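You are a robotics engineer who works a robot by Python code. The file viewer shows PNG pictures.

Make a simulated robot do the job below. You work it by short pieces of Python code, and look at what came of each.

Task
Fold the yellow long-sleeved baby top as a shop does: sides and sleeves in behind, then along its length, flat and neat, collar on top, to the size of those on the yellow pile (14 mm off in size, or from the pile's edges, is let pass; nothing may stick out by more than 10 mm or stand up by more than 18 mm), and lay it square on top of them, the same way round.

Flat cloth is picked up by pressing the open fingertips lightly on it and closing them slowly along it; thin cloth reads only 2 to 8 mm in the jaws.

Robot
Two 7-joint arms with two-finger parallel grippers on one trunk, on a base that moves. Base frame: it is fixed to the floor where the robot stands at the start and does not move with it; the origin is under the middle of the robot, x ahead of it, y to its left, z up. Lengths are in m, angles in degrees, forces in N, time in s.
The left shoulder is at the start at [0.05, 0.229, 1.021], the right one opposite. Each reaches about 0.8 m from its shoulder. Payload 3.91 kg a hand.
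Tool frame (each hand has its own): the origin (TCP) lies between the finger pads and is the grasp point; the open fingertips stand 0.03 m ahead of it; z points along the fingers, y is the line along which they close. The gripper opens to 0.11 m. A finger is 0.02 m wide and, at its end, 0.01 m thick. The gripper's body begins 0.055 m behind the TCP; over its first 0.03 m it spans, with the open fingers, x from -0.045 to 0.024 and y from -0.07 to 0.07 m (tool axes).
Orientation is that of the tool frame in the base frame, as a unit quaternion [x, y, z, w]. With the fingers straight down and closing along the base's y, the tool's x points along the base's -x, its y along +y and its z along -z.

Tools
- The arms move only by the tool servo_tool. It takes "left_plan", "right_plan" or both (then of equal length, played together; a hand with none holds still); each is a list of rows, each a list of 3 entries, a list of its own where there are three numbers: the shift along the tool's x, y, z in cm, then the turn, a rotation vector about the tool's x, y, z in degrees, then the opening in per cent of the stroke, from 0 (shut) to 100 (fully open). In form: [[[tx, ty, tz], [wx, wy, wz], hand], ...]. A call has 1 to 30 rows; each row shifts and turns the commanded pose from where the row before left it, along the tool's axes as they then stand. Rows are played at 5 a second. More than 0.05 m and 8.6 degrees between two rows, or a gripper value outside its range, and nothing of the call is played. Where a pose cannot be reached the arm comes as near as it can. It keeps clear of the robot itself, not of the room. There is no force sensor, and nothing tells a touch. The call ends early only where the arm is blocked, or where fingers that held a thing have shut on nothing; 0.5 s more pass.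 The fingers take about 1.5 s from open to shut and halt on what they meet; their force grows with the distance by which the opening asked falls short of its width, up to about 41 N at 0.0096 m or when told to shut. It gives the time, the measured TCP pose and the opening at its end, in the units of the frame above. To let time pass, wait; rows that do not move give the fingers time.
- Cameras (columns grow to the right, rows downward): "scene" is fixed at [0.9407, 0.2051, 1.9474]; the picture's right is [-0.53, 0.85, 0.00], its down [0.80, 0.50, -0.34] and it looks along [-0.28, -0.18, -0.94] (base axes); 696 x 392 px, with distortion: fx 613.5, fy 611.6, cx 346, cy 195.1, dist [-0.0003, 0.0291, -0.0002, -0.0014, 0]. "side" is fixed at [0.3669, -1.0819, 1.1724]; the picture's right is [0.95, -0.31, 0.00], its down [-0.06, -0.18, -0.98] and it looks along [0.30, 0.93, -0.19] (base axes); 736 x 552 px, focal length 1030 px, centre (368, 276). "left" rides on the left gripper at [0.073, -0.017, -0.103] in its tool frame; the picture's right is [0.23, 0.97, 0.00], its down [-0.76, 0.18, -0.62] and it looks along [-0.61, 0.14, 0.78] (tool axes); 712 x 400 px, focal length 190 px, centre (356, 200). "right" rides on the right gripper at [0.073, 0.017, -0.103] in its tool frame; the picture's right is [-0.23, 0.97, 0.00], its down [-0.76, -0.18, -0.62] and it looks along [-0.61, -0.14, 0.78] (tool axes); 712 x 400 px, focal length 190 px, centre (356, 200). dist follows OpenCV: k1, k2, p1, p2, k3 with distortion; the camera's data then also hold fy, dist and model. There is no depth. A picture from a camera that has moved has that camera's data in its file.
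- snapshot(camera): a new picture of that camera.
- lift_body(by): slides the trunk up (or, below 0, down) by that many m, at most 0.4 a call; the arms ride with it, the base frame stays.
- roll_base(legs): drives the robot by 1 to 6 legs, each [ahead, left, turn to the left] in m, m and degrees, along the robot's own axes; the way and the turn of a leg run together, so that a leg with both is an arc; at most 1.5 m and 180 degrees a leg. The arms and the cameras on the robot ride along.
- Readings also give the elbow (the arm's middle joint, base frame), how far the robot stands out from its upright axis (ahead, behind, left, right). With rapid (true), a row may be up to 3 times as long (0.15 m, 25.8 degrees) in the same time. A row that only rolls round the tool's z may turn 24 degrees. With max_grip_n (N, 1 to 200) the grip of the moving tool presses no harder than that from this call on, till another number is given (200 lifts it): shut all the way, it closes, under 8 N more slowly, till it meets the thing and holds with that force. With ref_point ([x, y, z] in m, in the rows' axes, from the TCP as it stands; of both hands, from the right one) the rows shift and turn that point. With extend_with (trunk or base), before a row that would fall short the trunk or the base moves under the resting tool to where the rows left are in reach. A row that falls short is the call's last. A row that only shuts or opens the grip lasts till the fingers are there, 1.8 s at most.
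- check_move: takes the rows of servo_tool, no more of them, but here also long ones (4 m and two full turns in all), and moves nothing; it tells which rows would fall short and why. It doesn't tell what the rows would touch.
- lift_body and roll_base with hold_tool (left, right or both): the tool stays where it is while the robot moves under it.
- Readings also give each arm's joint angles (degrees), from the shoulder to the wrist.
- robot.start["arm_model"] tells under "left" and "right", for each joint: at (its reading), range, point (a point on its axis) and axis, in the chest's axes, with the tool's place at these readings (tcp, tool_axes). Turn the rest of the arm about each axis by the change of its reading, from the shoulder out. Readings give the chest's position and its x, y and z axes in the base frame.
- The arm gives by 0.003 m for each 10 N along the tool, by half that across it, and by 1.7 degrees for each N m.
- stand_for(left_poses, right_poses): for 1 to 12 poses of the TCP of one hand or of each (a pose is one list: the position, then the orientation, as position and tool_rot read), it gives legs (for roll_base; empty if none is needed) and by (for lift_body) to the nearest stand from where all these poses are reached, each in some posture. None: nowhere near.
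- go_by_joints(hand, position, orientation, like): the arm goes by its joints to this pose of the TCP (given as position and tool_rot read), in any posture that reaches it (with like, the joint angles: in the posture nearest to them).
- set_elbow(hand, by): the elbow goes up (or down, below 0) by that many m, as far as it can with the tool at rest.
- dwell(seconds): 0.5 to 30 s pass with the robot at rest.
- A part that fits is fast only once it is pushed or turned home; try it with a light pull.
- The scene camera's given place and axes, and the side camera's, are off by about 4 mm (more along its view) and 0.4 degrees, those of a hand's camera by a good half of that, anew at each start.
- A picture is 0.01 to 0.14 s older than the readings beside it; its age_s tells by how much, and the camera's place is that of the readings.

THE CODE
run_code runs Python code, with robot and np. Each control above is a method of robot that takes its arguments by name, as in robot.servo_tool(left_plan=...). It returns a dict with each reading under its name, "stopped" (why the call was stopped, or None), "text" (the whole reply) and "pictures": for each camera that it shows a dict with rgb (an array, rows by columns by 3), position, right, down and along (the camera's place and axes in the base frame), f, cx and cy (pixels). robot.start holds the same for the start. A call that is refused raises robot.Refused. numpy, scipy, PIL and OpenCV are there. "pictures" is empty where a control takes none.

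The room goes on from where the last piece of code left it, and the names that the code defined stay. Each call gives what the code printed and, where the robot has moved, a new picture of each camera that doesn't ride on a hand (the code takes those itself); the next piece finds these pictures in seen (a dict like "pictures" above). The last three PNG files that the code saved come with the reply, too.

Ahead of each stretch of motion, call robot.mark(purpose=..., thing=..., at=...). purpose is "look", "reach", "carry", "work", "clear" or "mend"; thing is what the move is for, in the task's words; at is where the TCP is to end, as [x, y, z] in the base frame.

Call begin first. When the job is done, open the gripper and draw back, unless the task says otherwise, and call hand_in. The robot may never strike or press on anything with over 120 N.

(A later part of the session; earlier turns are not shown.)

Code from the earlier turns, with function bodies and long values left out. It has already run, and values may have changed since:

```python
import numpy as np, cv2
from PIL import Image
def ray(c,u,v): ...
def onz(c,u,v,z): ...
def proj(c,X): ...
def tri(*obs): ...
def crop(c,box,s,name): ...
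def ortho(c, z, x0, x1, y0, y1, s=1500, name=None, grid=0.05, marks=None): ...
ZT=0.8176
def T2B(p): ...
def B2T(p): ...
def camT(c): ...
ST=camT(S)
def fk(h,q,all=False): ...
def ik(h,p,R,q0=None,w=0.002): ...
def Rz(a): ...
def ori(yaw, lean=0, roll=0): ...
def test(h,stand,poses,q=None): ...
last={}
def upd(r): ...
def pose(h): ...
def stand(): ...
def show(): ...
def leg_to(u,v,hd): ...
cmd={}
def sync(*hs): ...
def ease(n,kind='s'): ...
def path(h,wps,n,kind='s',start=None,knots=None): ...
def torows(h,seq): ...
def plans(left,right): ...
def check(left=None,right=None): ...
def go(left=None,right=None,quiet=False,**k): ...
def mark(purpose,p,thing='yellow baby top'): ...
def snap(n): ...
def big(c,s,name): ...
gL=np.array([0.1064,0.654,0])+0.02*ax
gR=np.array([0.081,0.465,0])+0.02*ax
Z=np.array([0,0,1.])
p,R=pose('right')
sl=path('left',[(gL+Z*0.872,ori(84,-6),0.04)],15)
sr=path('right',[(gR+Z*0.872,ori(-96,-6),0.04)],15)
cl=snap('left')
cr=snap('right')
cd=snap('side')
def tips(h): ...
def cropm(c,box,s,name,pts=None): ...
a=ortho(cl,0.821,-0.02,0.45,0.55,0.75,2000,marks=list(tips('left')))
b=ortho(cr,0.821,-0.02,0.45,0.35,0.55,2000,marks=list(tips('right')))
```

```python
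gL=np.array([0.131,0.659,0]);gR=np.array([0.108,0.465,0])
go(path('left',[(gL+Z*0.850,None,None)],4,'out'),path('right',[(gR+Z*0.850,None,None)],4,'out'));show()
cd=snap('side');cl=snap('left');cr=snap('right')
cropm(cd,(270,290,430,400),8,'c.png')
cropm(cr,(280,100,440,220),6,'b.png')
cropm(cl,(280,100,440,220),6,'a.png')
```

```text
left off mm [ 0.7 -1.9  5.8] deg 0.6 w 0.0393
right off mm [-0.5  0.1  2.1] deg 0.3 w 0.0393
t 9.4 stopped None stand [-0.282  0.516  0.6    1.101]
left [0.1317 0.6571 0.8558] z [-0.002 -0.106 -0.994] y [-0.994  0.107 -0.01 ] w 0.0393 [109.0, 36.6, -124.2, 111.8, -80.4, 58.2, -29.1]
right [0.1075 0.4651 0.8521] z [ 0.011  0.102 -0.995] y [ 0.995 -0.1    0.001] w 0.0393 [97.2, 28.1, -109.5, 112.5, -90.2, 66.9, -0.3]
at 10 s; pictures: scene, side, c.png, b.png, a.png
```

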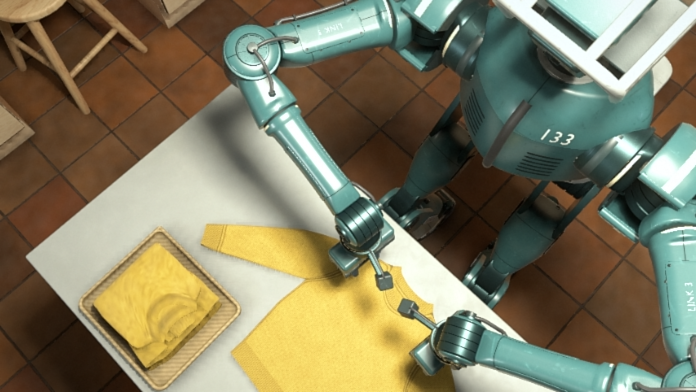

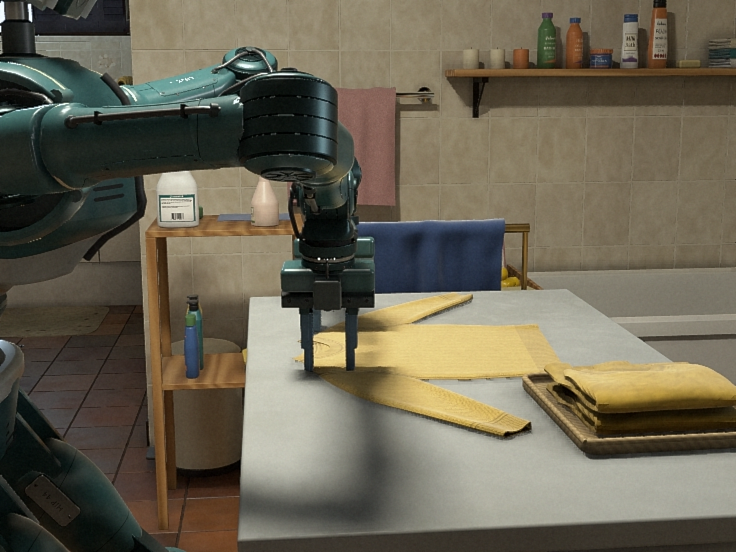

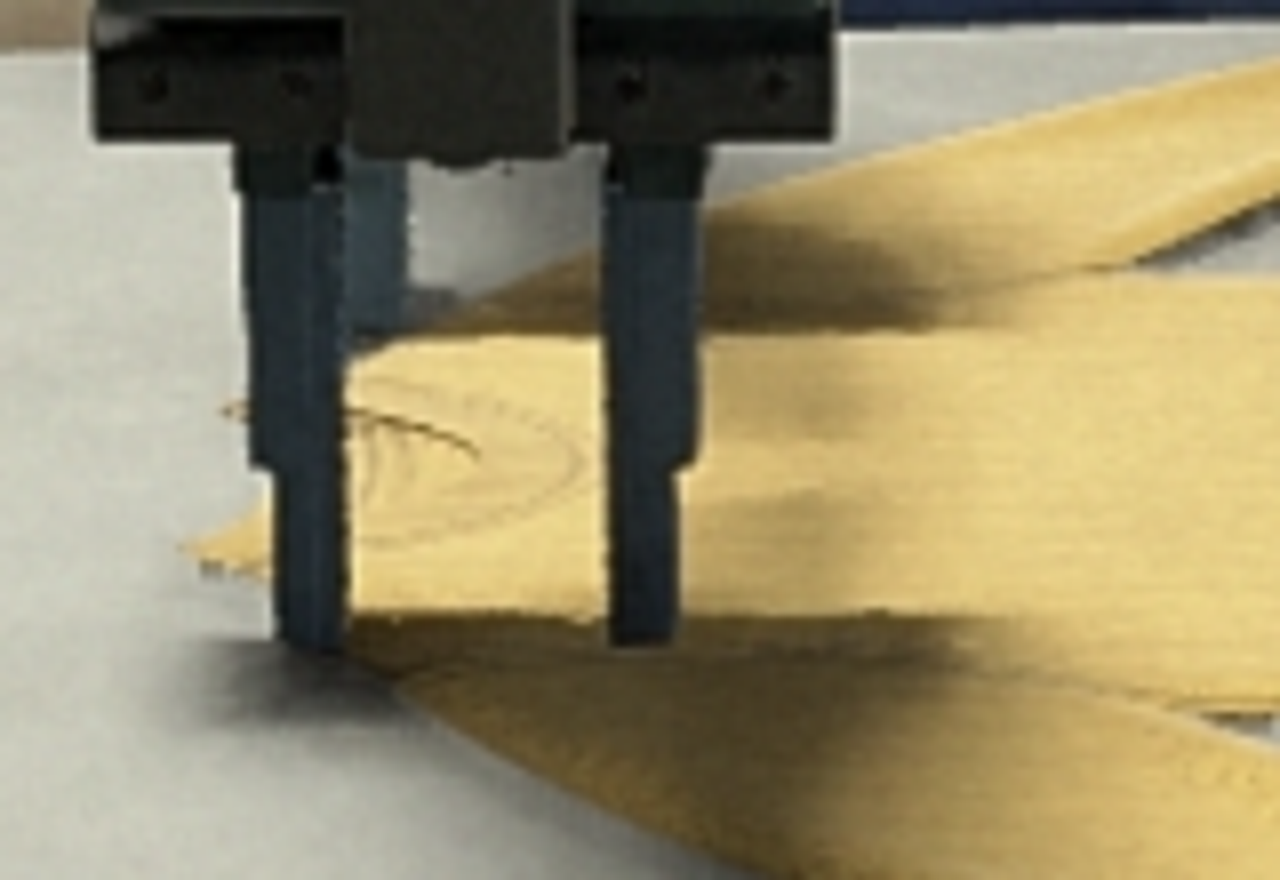

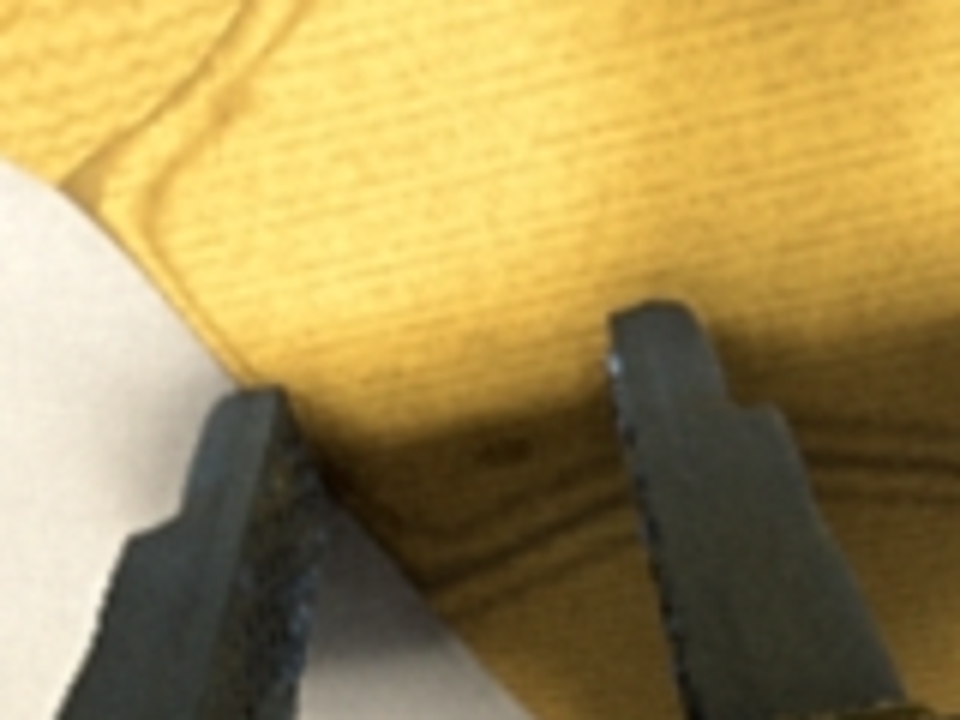

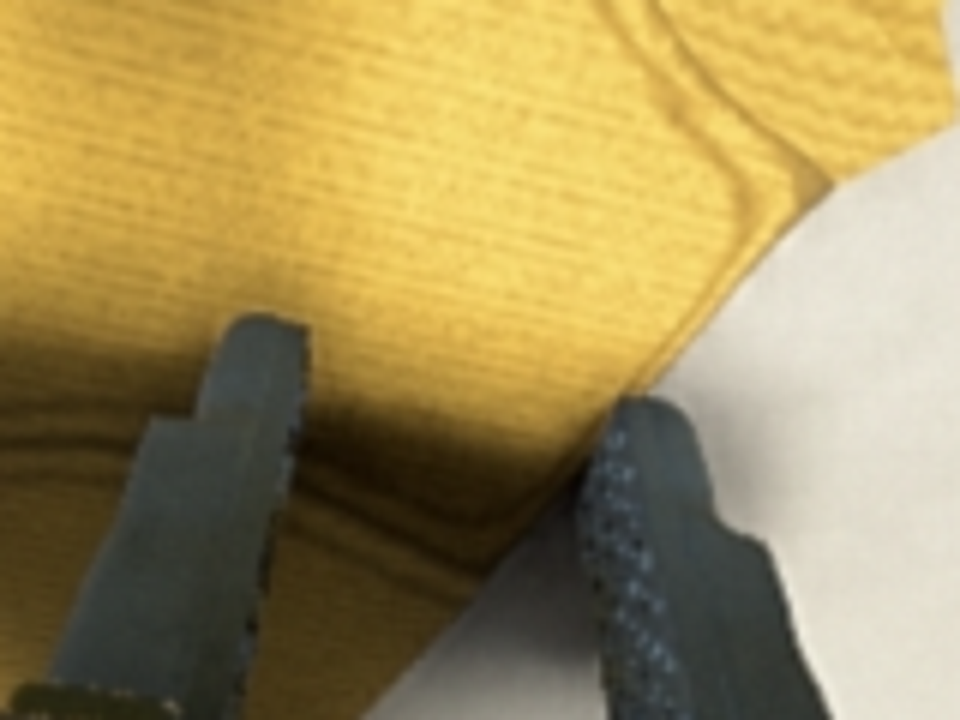

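```python
go(path('left',[(gL+Z*0.853,None,0.034)],2,'l'),path('right',[(gR+Z*0.8495,None,0.034)],2,'l'));show()
if pose('left')[0][2]<0.8575 and pose('right')[0][2]<0.853:
    go(path('left',[(None,None,0.0)],9,'l'),path('right',[(None,None,0.0)],9,'l'));show()
cd=snap('side');cl=snap('left');cr=snap('right')
cropm(cd,(270,290,430,400),8,'c.png')
cropm(cr,(240,60,480,240),5,'b.png')
cropm(cl,(240,60,480,240),5,'a.png')
```

```text
left off mm [ 1.8 -0.9  3.2] deg 0.8 w 0.0344
right off mm [0.5 0.6 2.4] deg 0.6 w 0.0344
t 10.1 stopped None stand [-0.282  0.516  0.6    1.101]
left [0.1328 0.6581 0.8562] z [-0.    -0.11  -0.994] y [-0.994  0.109 -0.012] w 0.0344 [109.0, 36.9, -124.1, 111.8, -80.4, 58.1, -29.4]
right [0.1085 0.4656 0.8519] z [ 0.02   0.1   -0.995] y [ 0.995 -0.102  0.01 ] w 0.0344 [97.3, 28.0, -109.5, 112.6, -90.6, 66.9, 0.1]
left off mm [ 1.5 -0.7  3.4] deg 0.5 w 0.0043
right off mm [0.3 0.8 2.6] deg 0.3 w 0.0036
t 27.7 stopped None stand [-0.282  0.516  0.6    1.101]
left [0.1325 0.6583 0.8564] z [-0.009 -0.111 -0.994] y [-0.994  0.11  -0.004] w 0.0043 [108.9, 36.8, -123.9, 111.5, -80.0, 58.6, -29.8]
right [0.1083 0.4658 0.8521] z [ 0.016  0.101 -0.995] y [ 0.994 -0.106  0.005] w 0.0036 [97.2, 28.1, -109.4, 112.5, -90.5, 66.9, 0.2]
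at 28 s; pictures: scene, side, c.png, b.png, a.png
```

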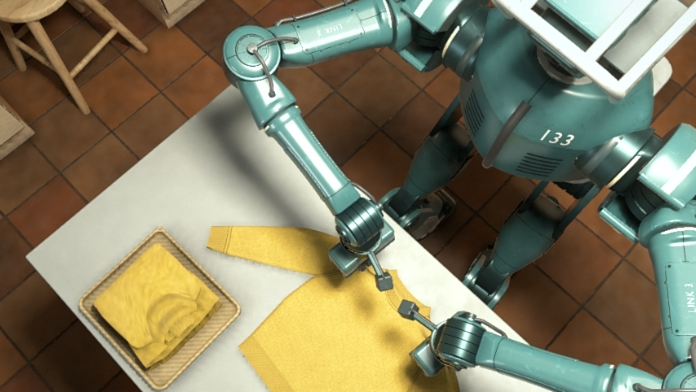

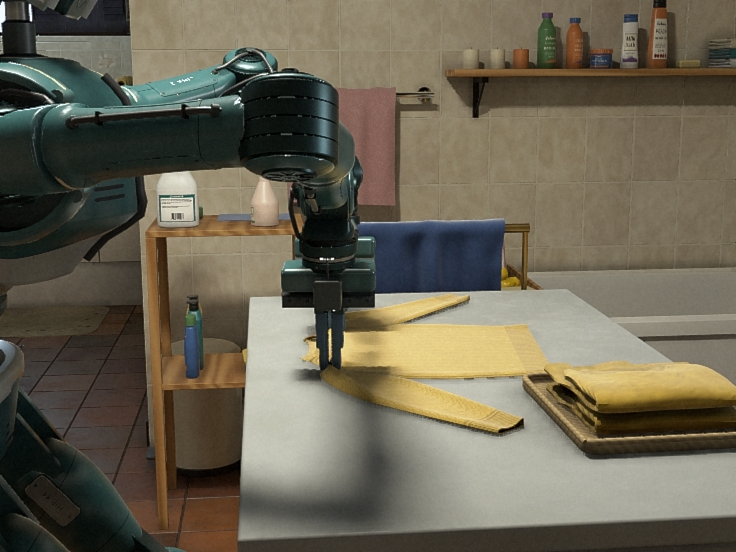

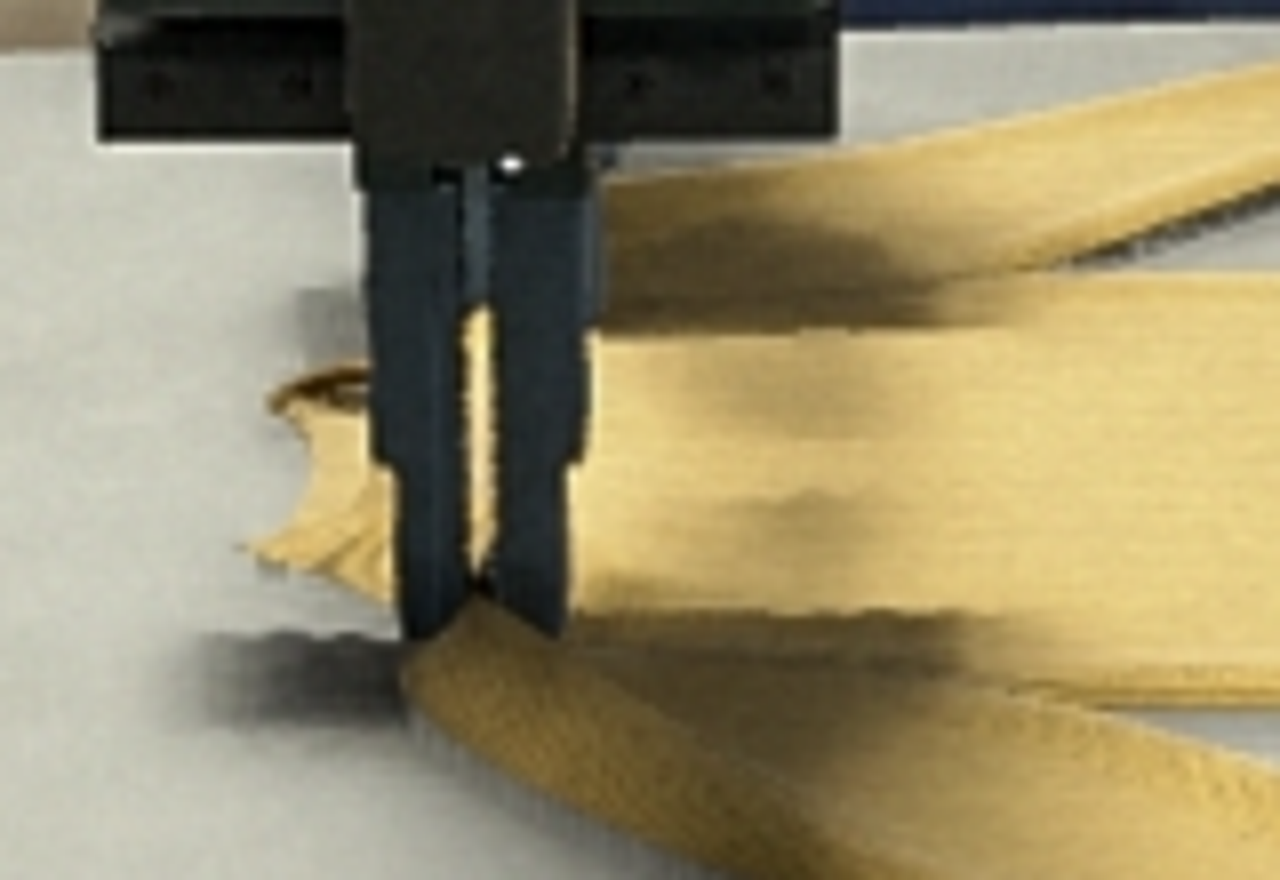

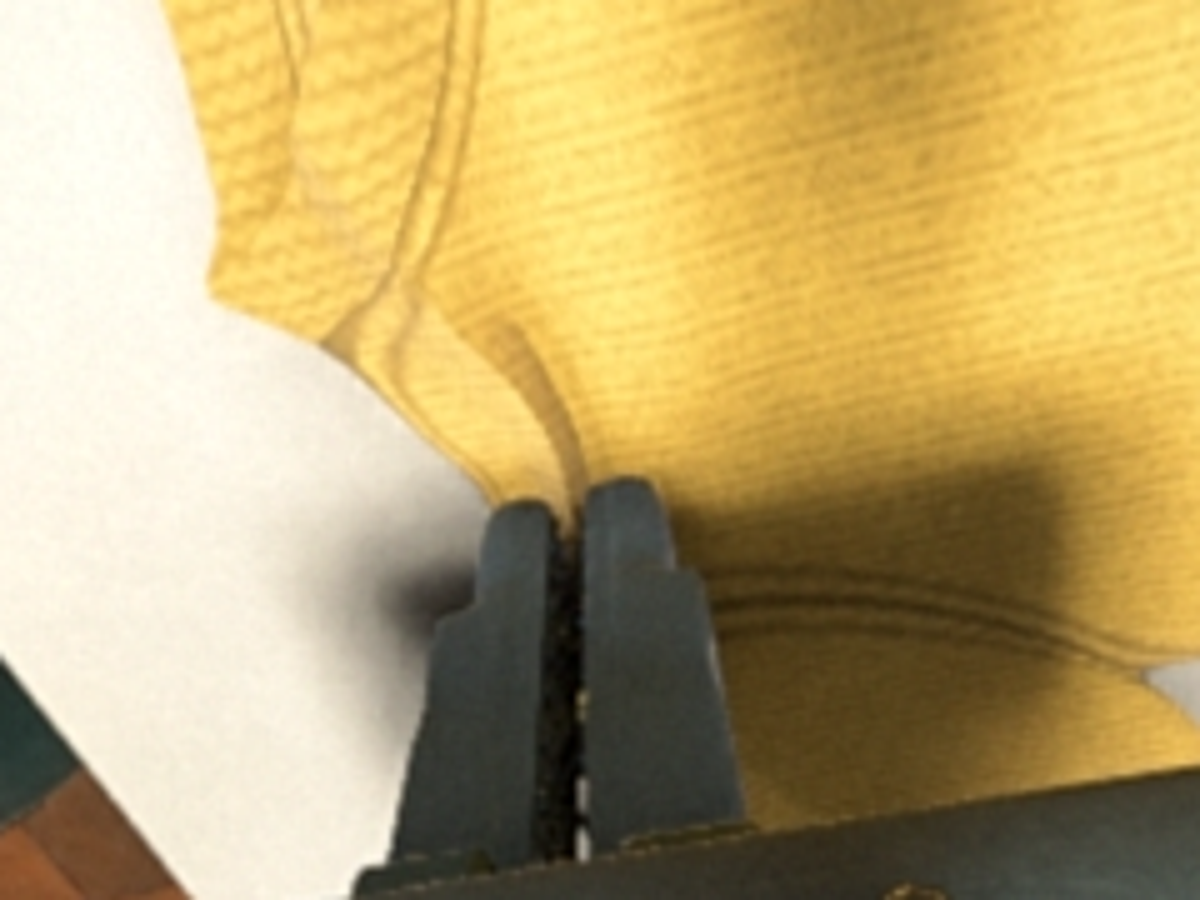

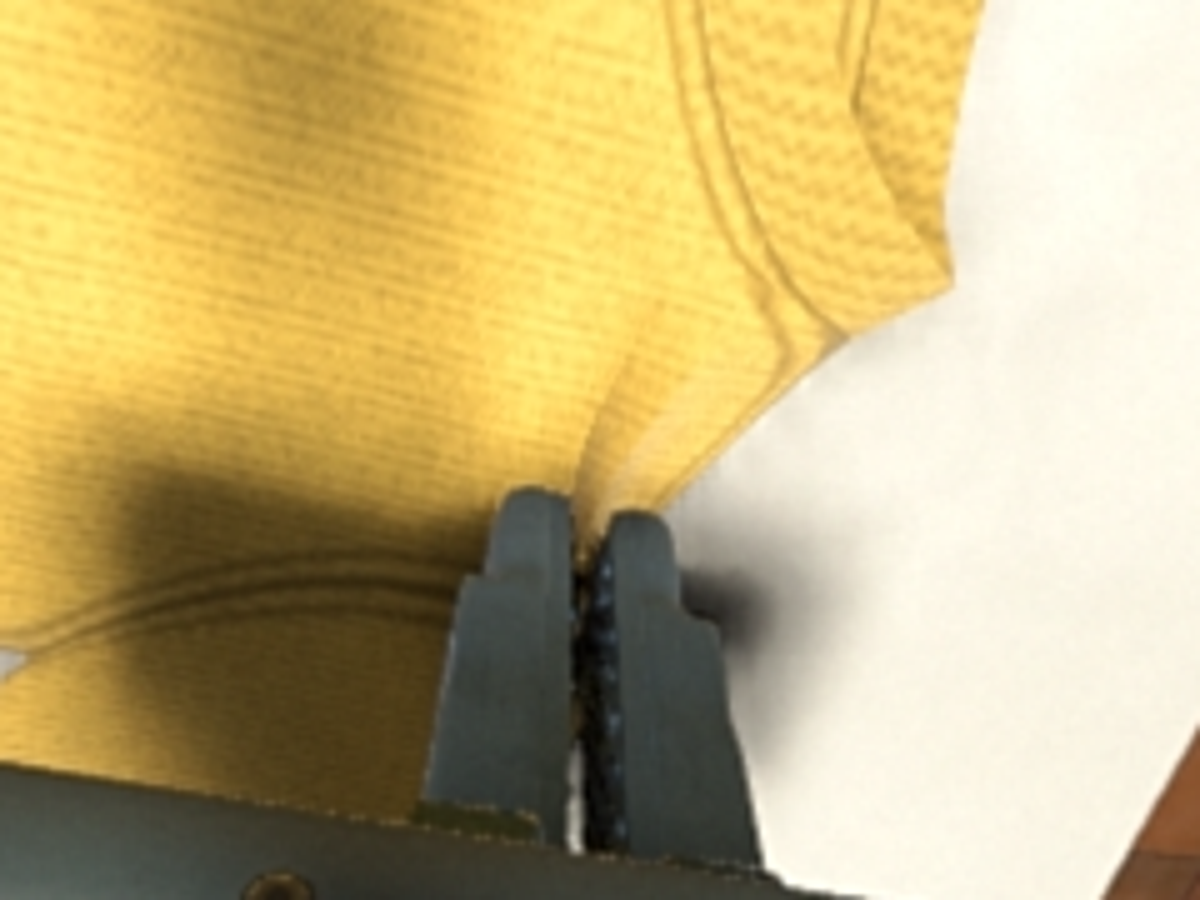

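```python
HW=0.0965
def pair(c,yaw=0,hw=None,lean=-8,w=None):
    hw=HW if hw is None else hw
    l=Rz(yaw)@np.array([0,1.,0]); c=np.array(c,float)
    return (c+hw*l,ori(90+yaw,lean),w),(c-hw*l,ori(-90+yaw,lean),w)
def pairpath(wps,n,kind='s',knots=None):
    A=[w[0] for w in wps];B=[w[1] for w in wps]
    if knots is None:
        c=[(cmd['left'][0]+cmd['right'][0])/2]+[(a[0]+b[0])/2 for a,b in zip(A,B)]
        d=np.linalg.norm(np.diff(c,axis=0),axis=1)+1e-4;knots=np.cumsum(d)/d.sum()
    return path('left',A,n,kind,knots=knots),path('right',B,n,kind,knots=knots)
sl,sr=pairpath([pair((0.112,0.562,0.90),-6),pair((0.07,0.55,1.04),-3),pair((0.03,0.52,1.17),0)],20)
check(sl,sr)
mark('work',(0.03,0.52+HW,1.17))
go(sl,sr);show()
cl=snap('left');cr=snap('right')
big(cl,1.5,'a.png');big(cr,1.5,'b.png')
```

```text
left_plan 20 max step cm 2.2 deg 0.6
right_plan 20 max step cm 2.2 deg 0.6
every row is in reach
left off mm [-0.3  0.4  0.5] deg 0.3 w 0.0043
right off mm [0.6 0.4 0. ] deg 0.1 w 0.0036
t 32.2 stopped None stand [-0.282  0.516  0.6    1.1  ]
left [0.0297 0.6169 1.1705] z [ 0.003 -0.141 -0.99 ] y [-1.     0.003 -0.004] w 0.0043 [143.2, 37.0, -99.9, 110.3, -40.4, 89.6, -18.0]
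right [0.0306 0.4239 1.17  ] z [-0.001  0.139 -0.99 ] y [ 1.     0.002 -0.   ] w 0.0036 [128.6, 37.8, -82.5, 110.8, -47.8, 98.0, -8.1]
at 33 s; pictures: scene, side, a.png, b.png
```

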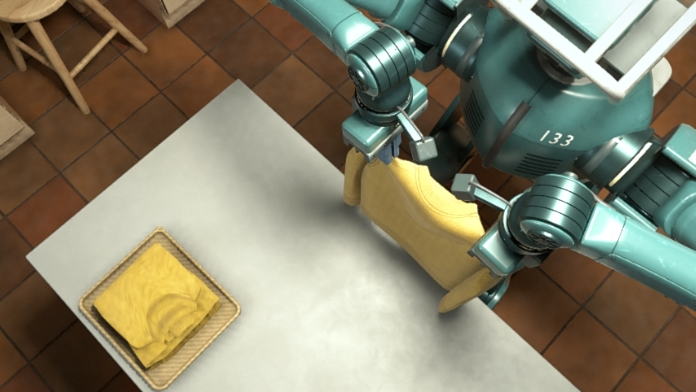

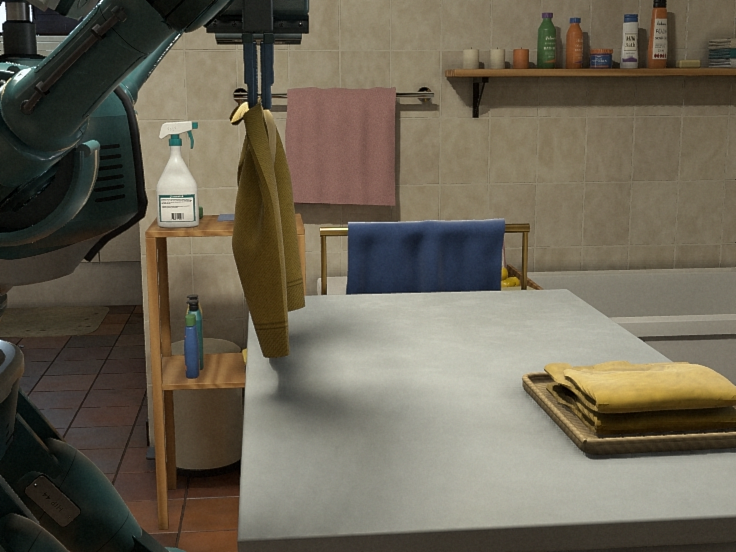

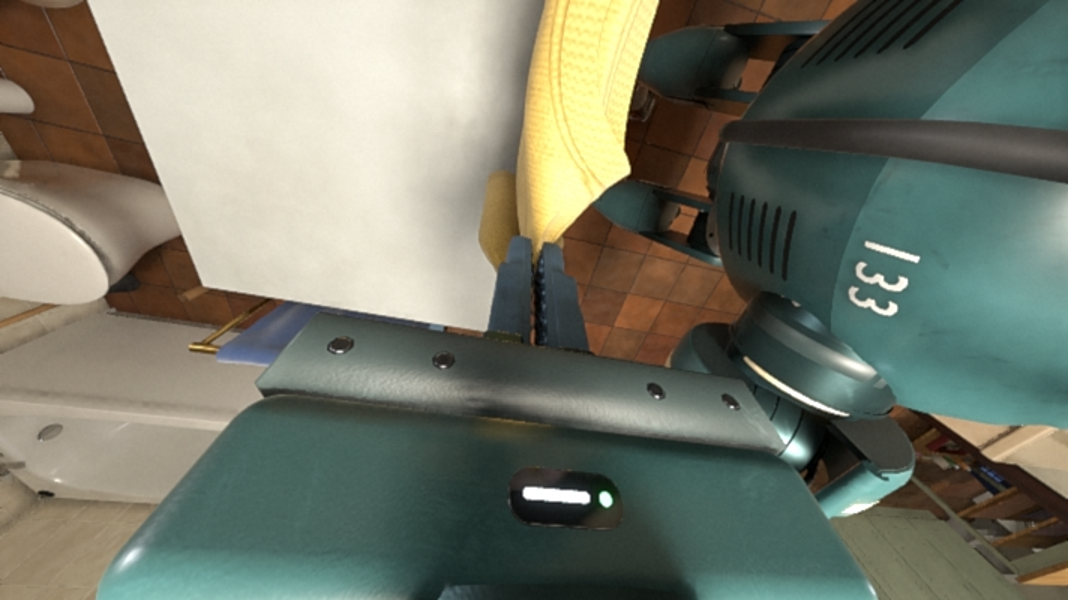

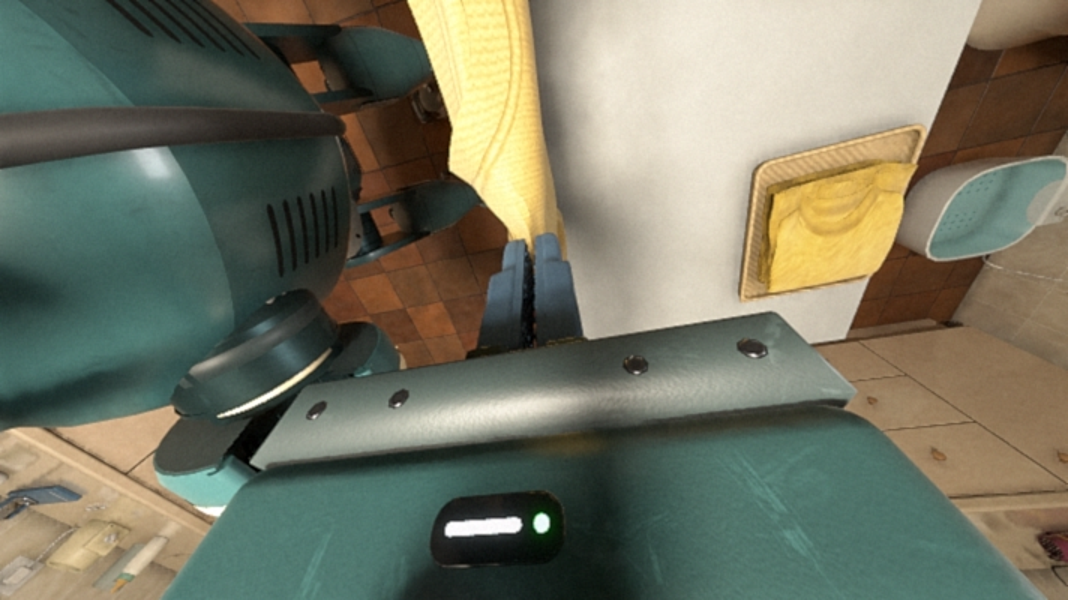

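```python
cs=camT(seen['scene']);cd=camT(seen['side'])
cropm(cs,(320,120,520,330),5,'a.png')
cropm(cd,(190,80,350,400),4,'b.png')
for k,a,b in [('cuffR',(352,205),(275,357)),('cuffL',(443,311),(296,309))]: print(k,tri((cs,*a),(cd,*b)))
```

```text
cuffR (array([0.03951748, 0.37459602, 0.86086155]), [0.005714932121653224, 0.00571493212165321])
cuffL (array([0.07023266, 0.62730726, 0.85919501]), [0.0044022226642564275, 0.004402222664256433])
at 33 s; pictures: a.png, b.png
```

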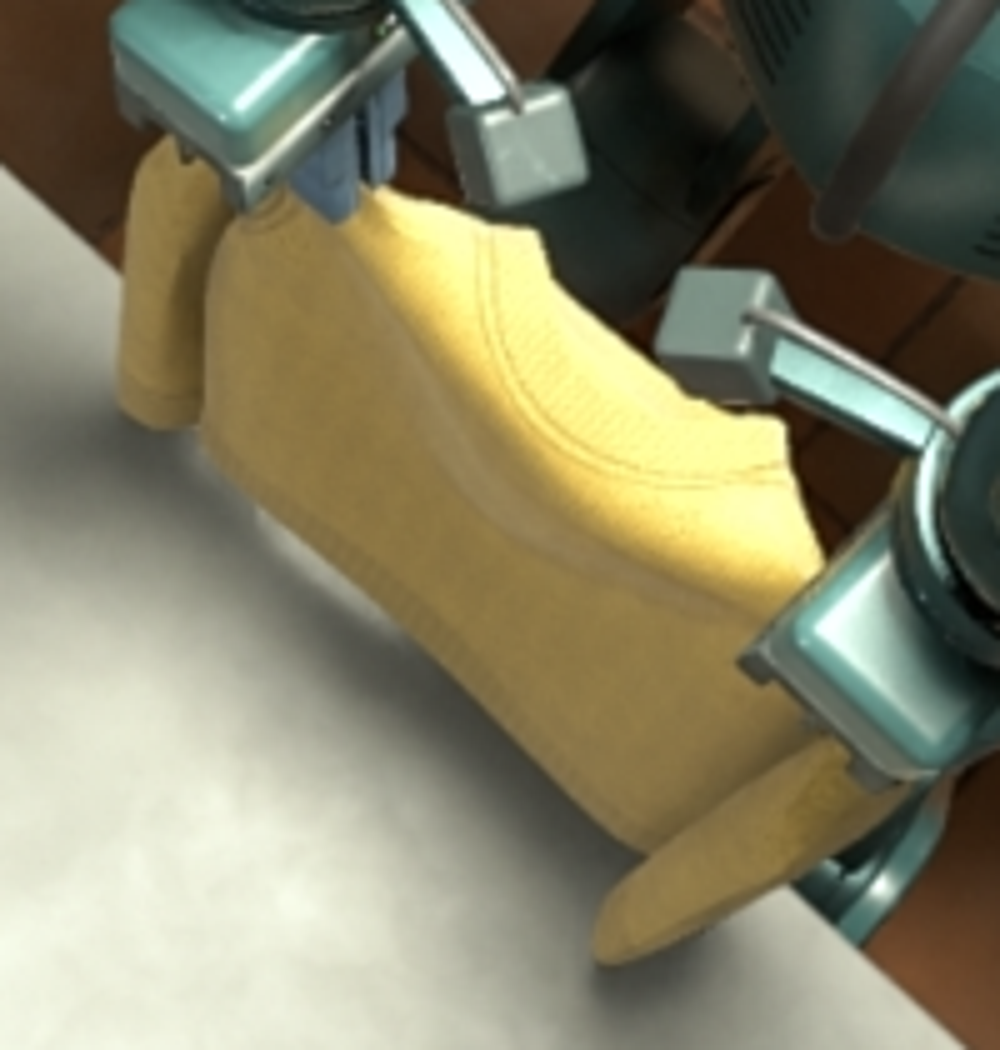

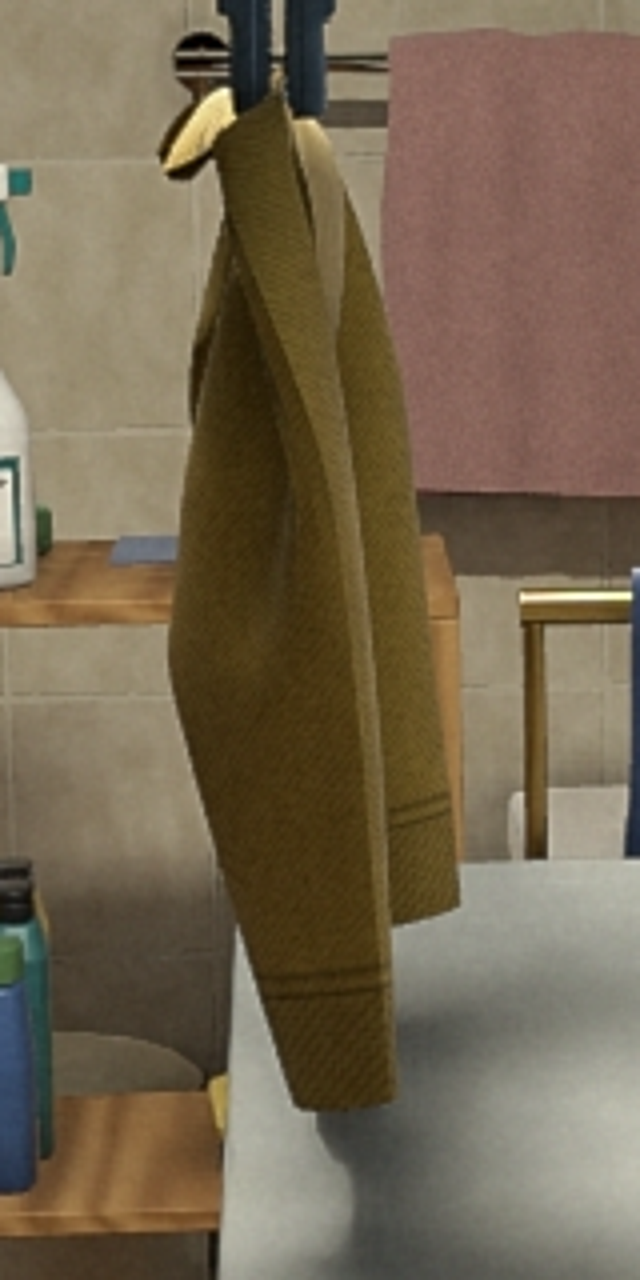

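```python
def pair2(c,yl,yr,hw=None,lean=-8,w=None,roll=0):
    hw=HW if hw is None else hw;c=np.array(c,float);l=np.array([0,1.,0])
    return (c+hw*l,ori(90+yl,lean,roll),w),(c-hw*l,ori(-90-yr,lean,-roll),w)
sl,sr=pairpath([pair2((-0.015,0.495,1.16),35,25,hw=0.096,lean=-3)],9)
check(sl,sr)
go(sl,sr);show()
cs=snap('scene');cd=snap('side')
cropm(cs,(320,100,540,330),5,'a.png')
cropm(cd,(150,80,330,400),4,'b.png')
```

```text
left_plan 9 max step cm 0.8 deg 5.1
right_plan 9 max step cm 0.8 deg 3.7
every row is in reach
left off mm [ 0.2 -0.5  0.2] deg 0.2 w 0.0043
right off mm [0.8 0.6 0. ] deg 0.3 w 0.0035
t 37.1 stopped None stand [-0.282  0.516  0.6    1.1  ]
left [-0.0148  0.5905  1.1602] z [ 0.031 -0.04  -0.999] y [-0.819 -0.574 -0.003] w 0.0043 [151.9, 30.3, -102.9, 115.5, -35.1, 85.6, 22.2]
right [-0.0142  0.3996  1.16  ] z [ 0.018  0.048 -0.999] y [ 0.908 -0.419 -0.004] w 0.0035 [136.1, 41.5, -85.8, 119.8, -42.7, 98.1, 19.9]
at 37 s; pictures: scene, side, a.png, b.png
```

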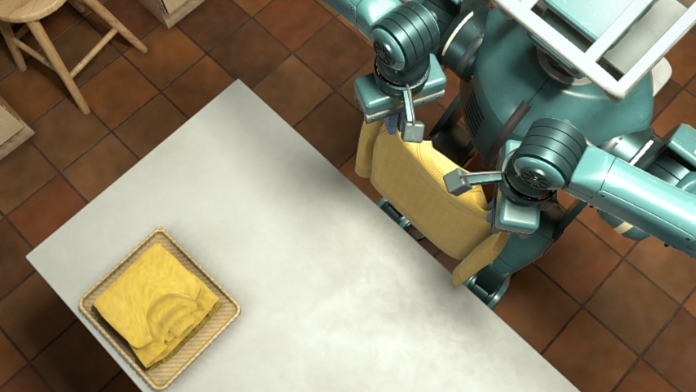

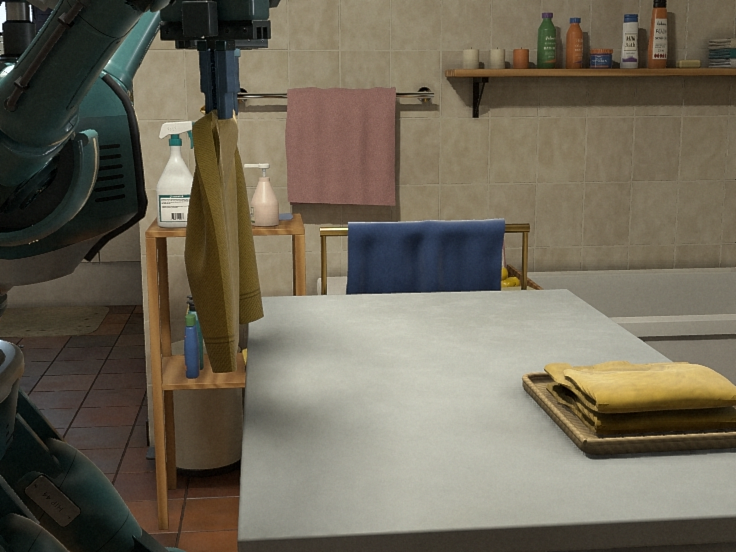

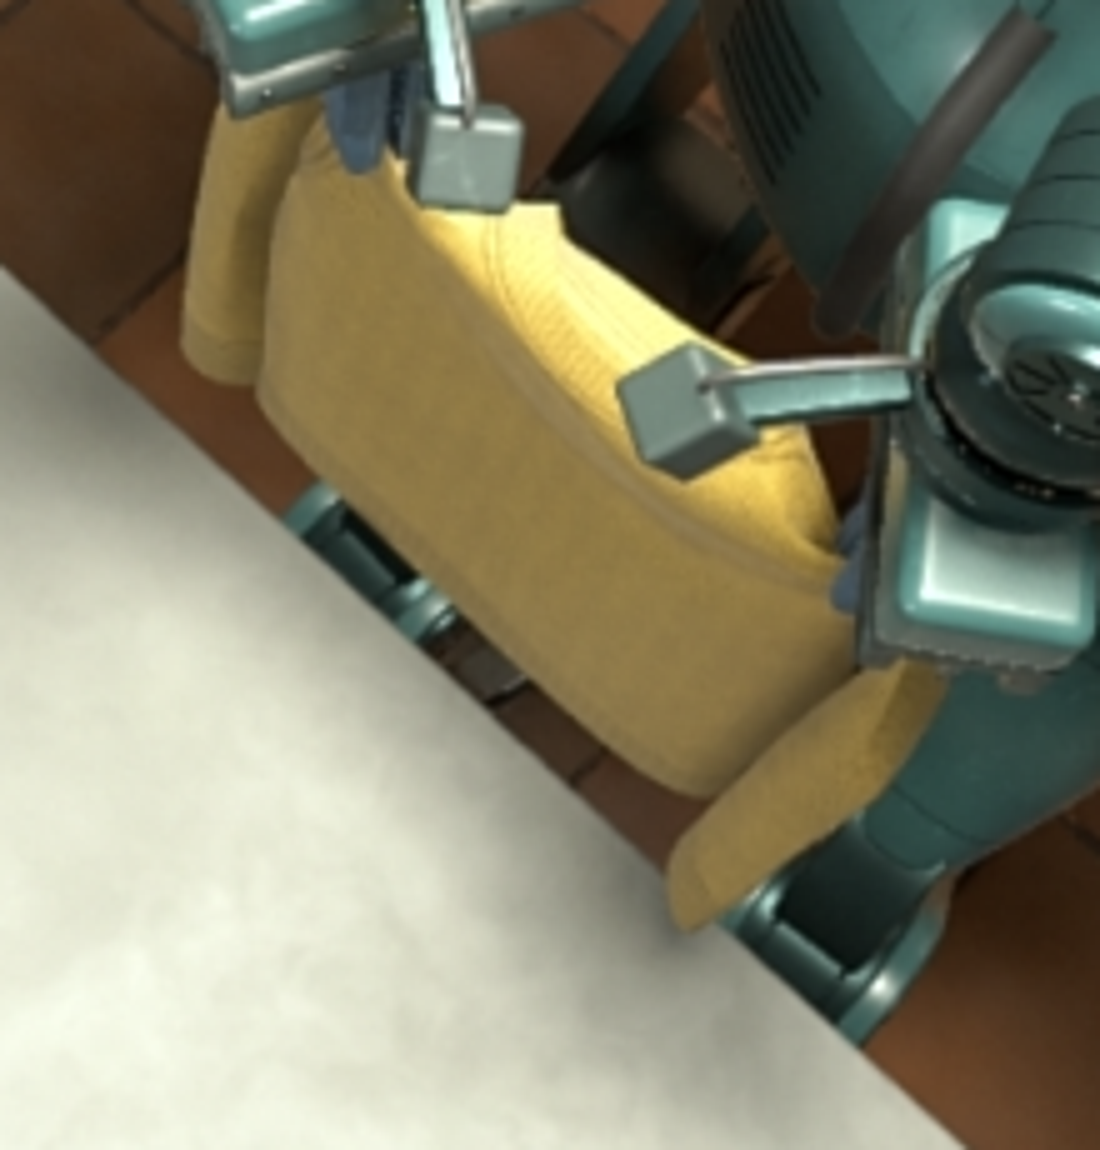

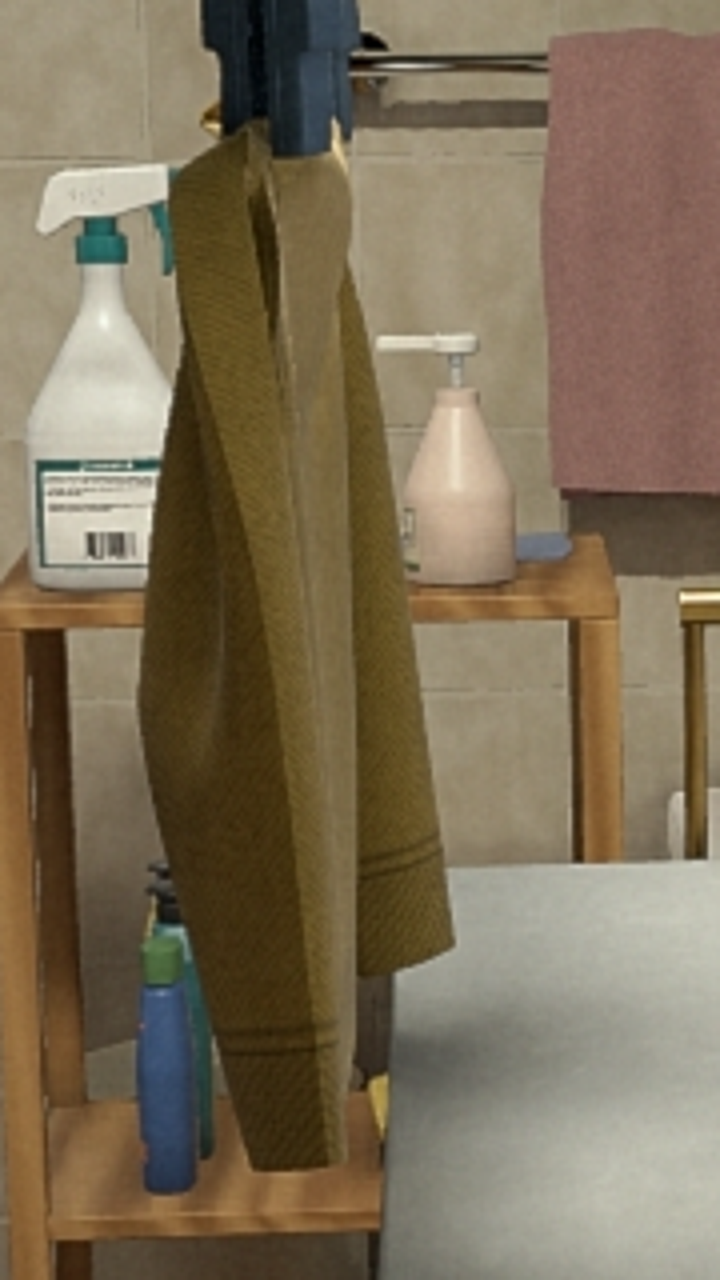

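```python
sl,sr=pairpath([pair2((-0.037,0.51,1.125),35,25,lean=-3),pair2((-0.025,0.518,1.085),30,20,lean=-3),pair2((0.04,0.505,1.04),20,12,lean=-4),pair2((0.15,0.50,0.96),8,5,lean=-6),pair2((0.245,0.50,0.90),0,0,lean=-8),pair2((0.305,0.50,0.872),0,0,lean=-8)],24)
check(sl,sr)
mark('work',(0.305,0.5+HW,0.872))
go(sl,sr);show()
cl=snap('left');cr=snap('right')
big(cl,1.5,'a.png');big(cr,1.5,'b.png')
```

```text
left_plan 24 max step cm 2.6 deg 3.1
right_plan 24 max step cm 2.6 deg 2.5
every row is in reach
left off mm [ 0.2 -0.9  1. ] deg 0.1 w 0.0031
right off mm [0.4 0.7 0.5] deg 0.2 w 0.0036
t 42.8 stopped None stand [-0.282  0.516  0.6    1.101]
left [0.3052 0.5956 0.873 ] z [ 0.002 -0.14  -0.99 ] y [-1.     0.    -0.002] w 0.0031 [97.5, 12.5, -114.5, 58.4, -64.8, 69.5, -50.7]
right [0.3054 0.4042 0.8725] z [-0.     0.136 -0.991] y [ 1.     0.002 -0.   ] w 0.0036 [92.3, 21.5, -102.8, 63.1, -76.6, 75.2, -50.0]
at 43 s; pictures: scene, side, a.png, b.png
```

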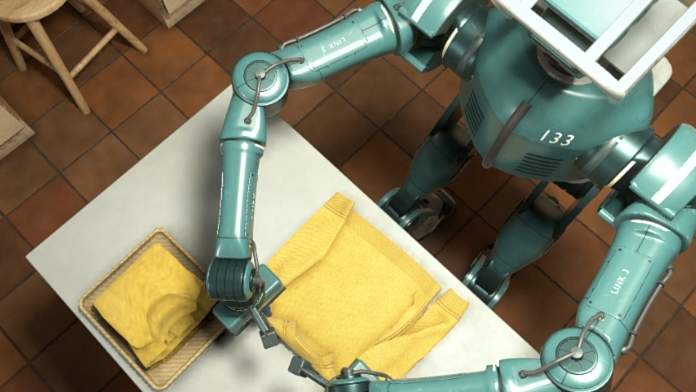

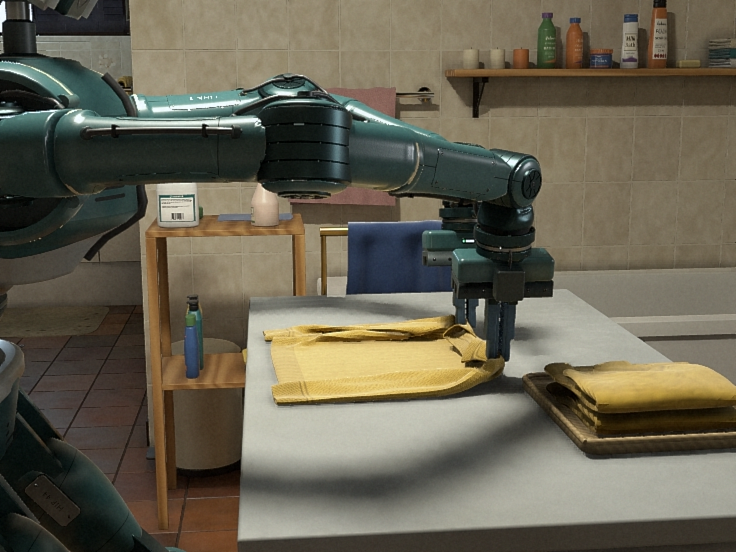

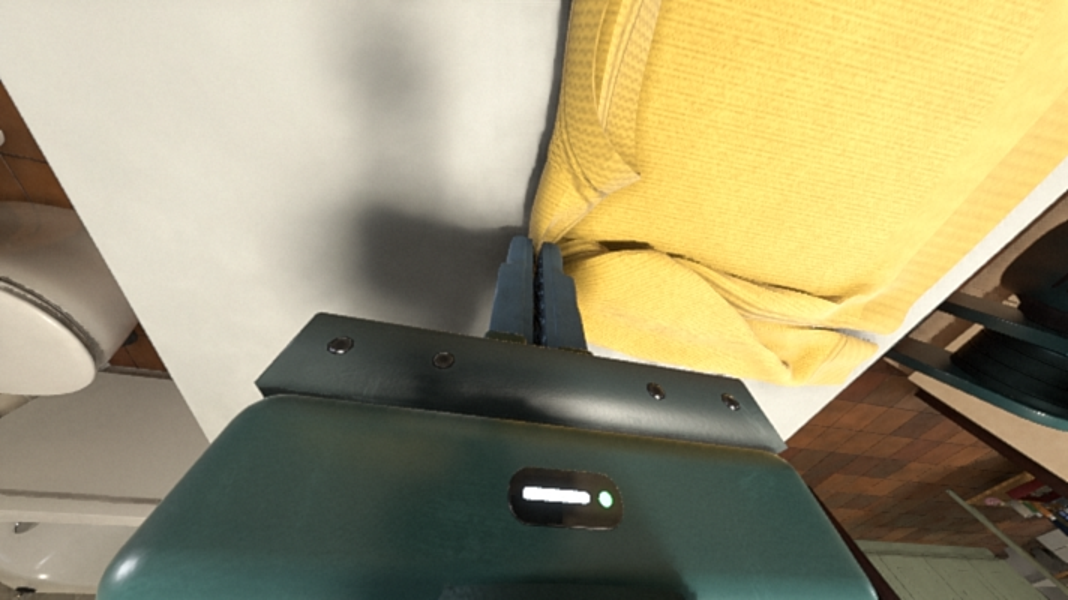

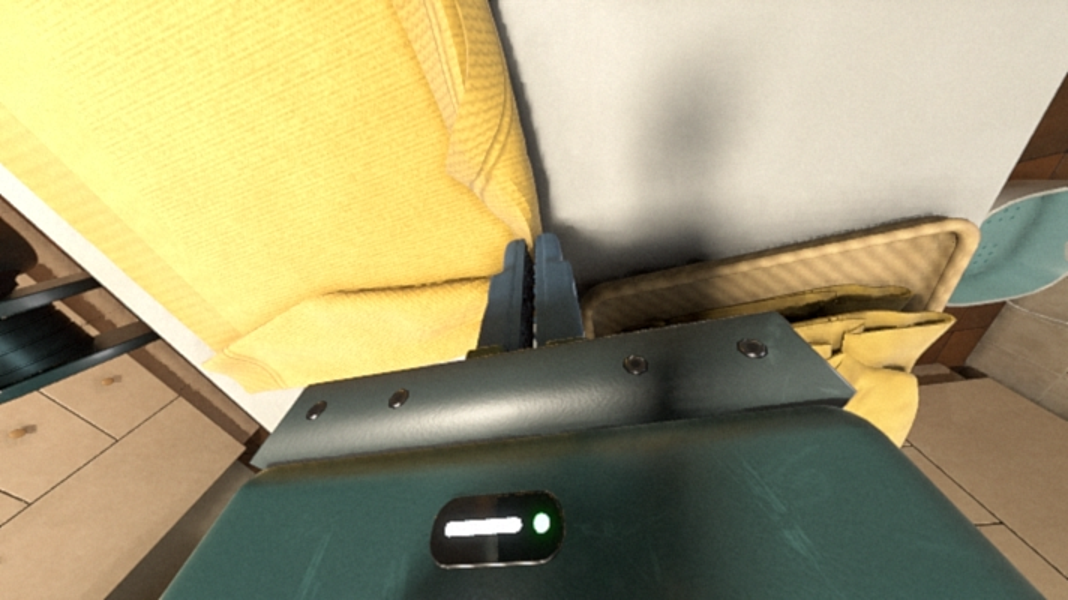

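```python
cs=camT(seen['scene']);cd=camT(seen['side'])
ortho(cs,0.825,-0.03,0.40,0.28,0.74,2600,'a.png')
cropm(cd,(250,300,530,420),5,'b.png')
```

```text
at 43 s; pictures: a.png, b.png
```

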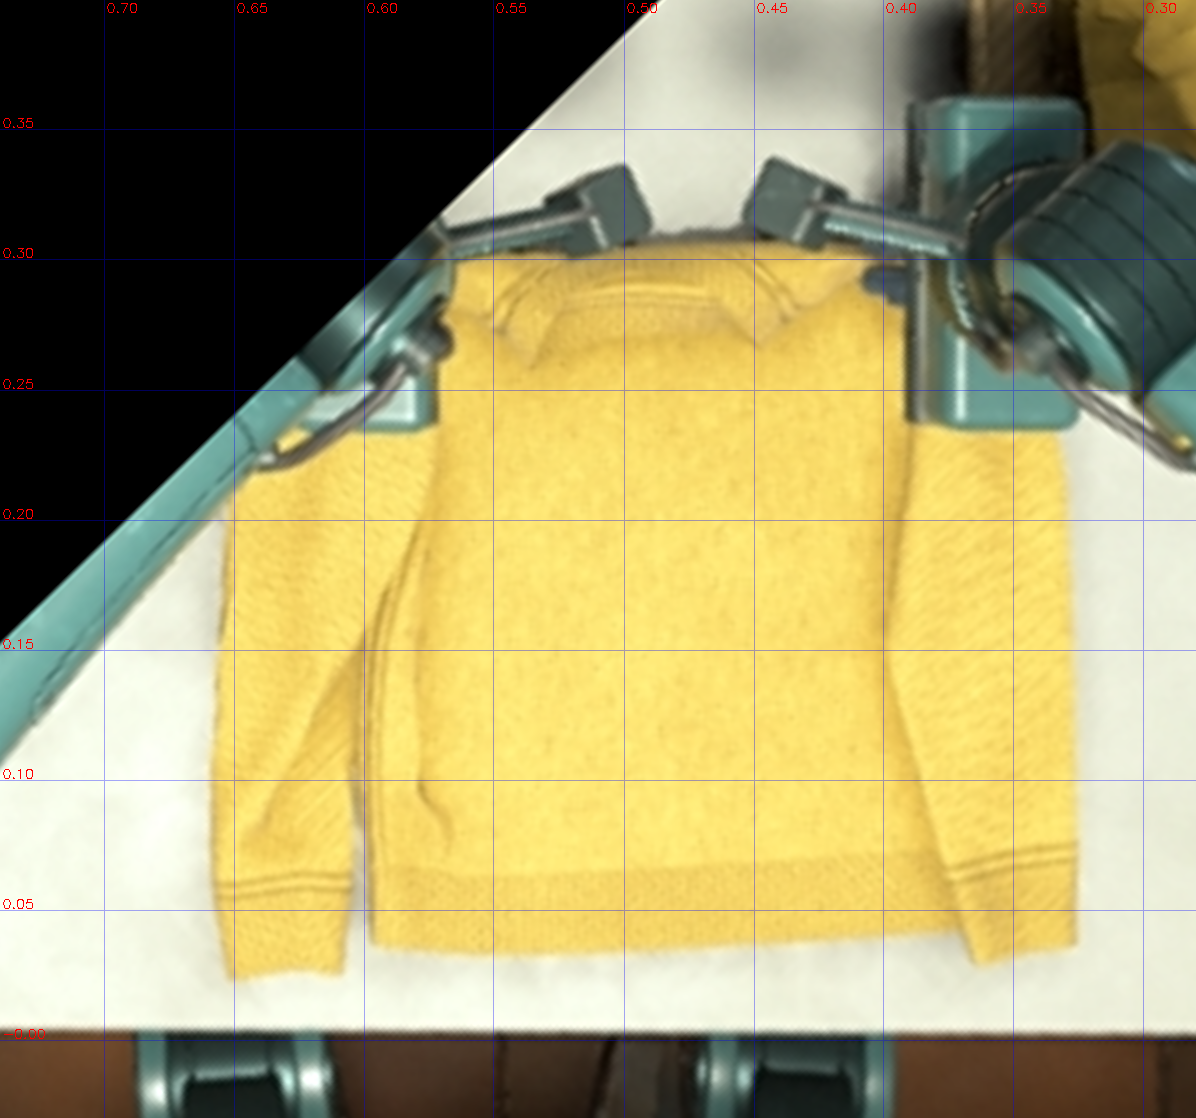

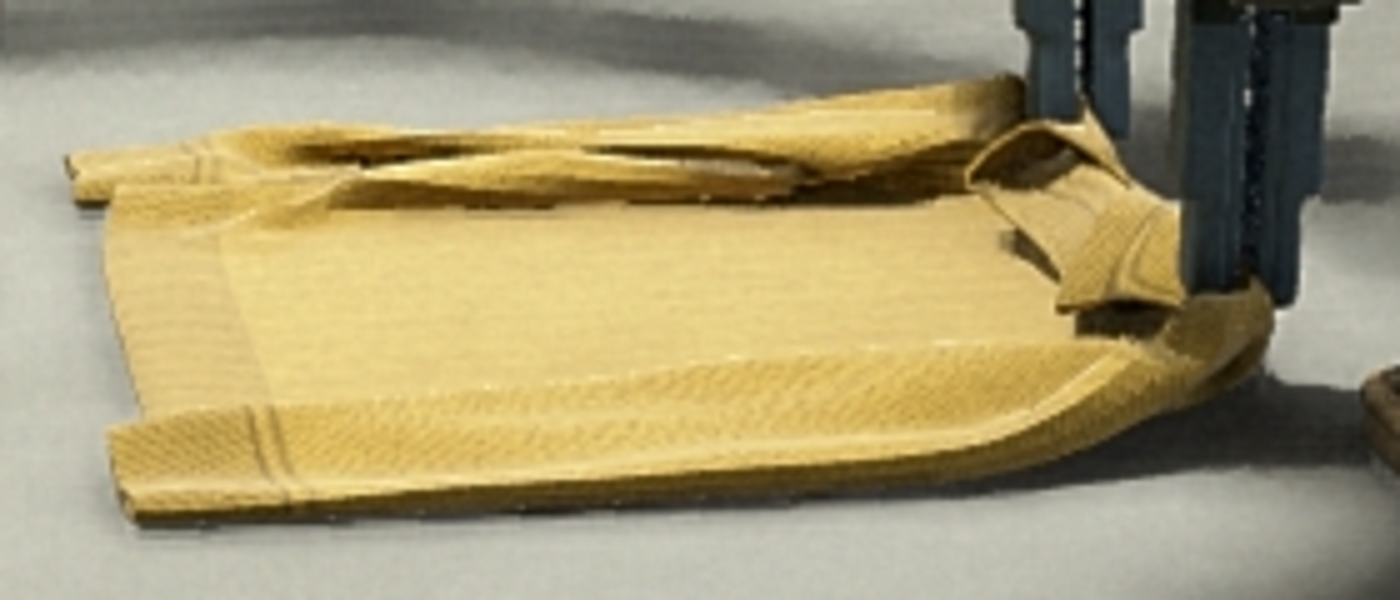

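```python
mark('clear',(0.33,0.5+HW,0.91))
sl,sr=pairpath([pair2((0.309,0.50,0.866),0,0,lean=-8,w=0.0),pair2((0.322,0.50,0.867),0,0,lean=-8,w=0.03),pair2((0.338,0.50,0.878),0,0,lean=-8,w=0.04),pair2((0.33,0.50,0.92),0,0,lean=-8,w=0.04,hw=0.11)],10,'l',knots=[0.2,0.5,0.7,1.0])
go(sl,sr);show()
cl=snap('left');cr=snap('right');cd=snap('side')
big(cl,1.5,'a.png');big(cr,1.5,'b.png');cropm(cd,(250,290,560,420),5,'c.png')
```

```text
left off mm [0.6 0.4 0.9] deg 0.3 w 0.0398
right off mm [0.  0.2 0. ] deg 0.1 w 0.0403
t 45.2 stopped None stand [-0.282  0.516  0.6    1.101]
left [0.3306 0.6104 0.9209] z [-0.001 -0.143 -0.99 ] y [-1.     0.003  0.   ] w 0.0398 [99.5, 10.5, -111.4, 48.5, -62.9, 77.3, -57.3]
right [0.33   0.3902 0.92  ] z [-0.001  0.139 -0.99 ] y [ 1.     0.002 -0.   ] w 0.0403 [95.3, 19.3, -100.3, 54.2, -74.3, 81.6, -56.0]
at 45 s; pictures: scene, side, a.png, b.png, c.png
```

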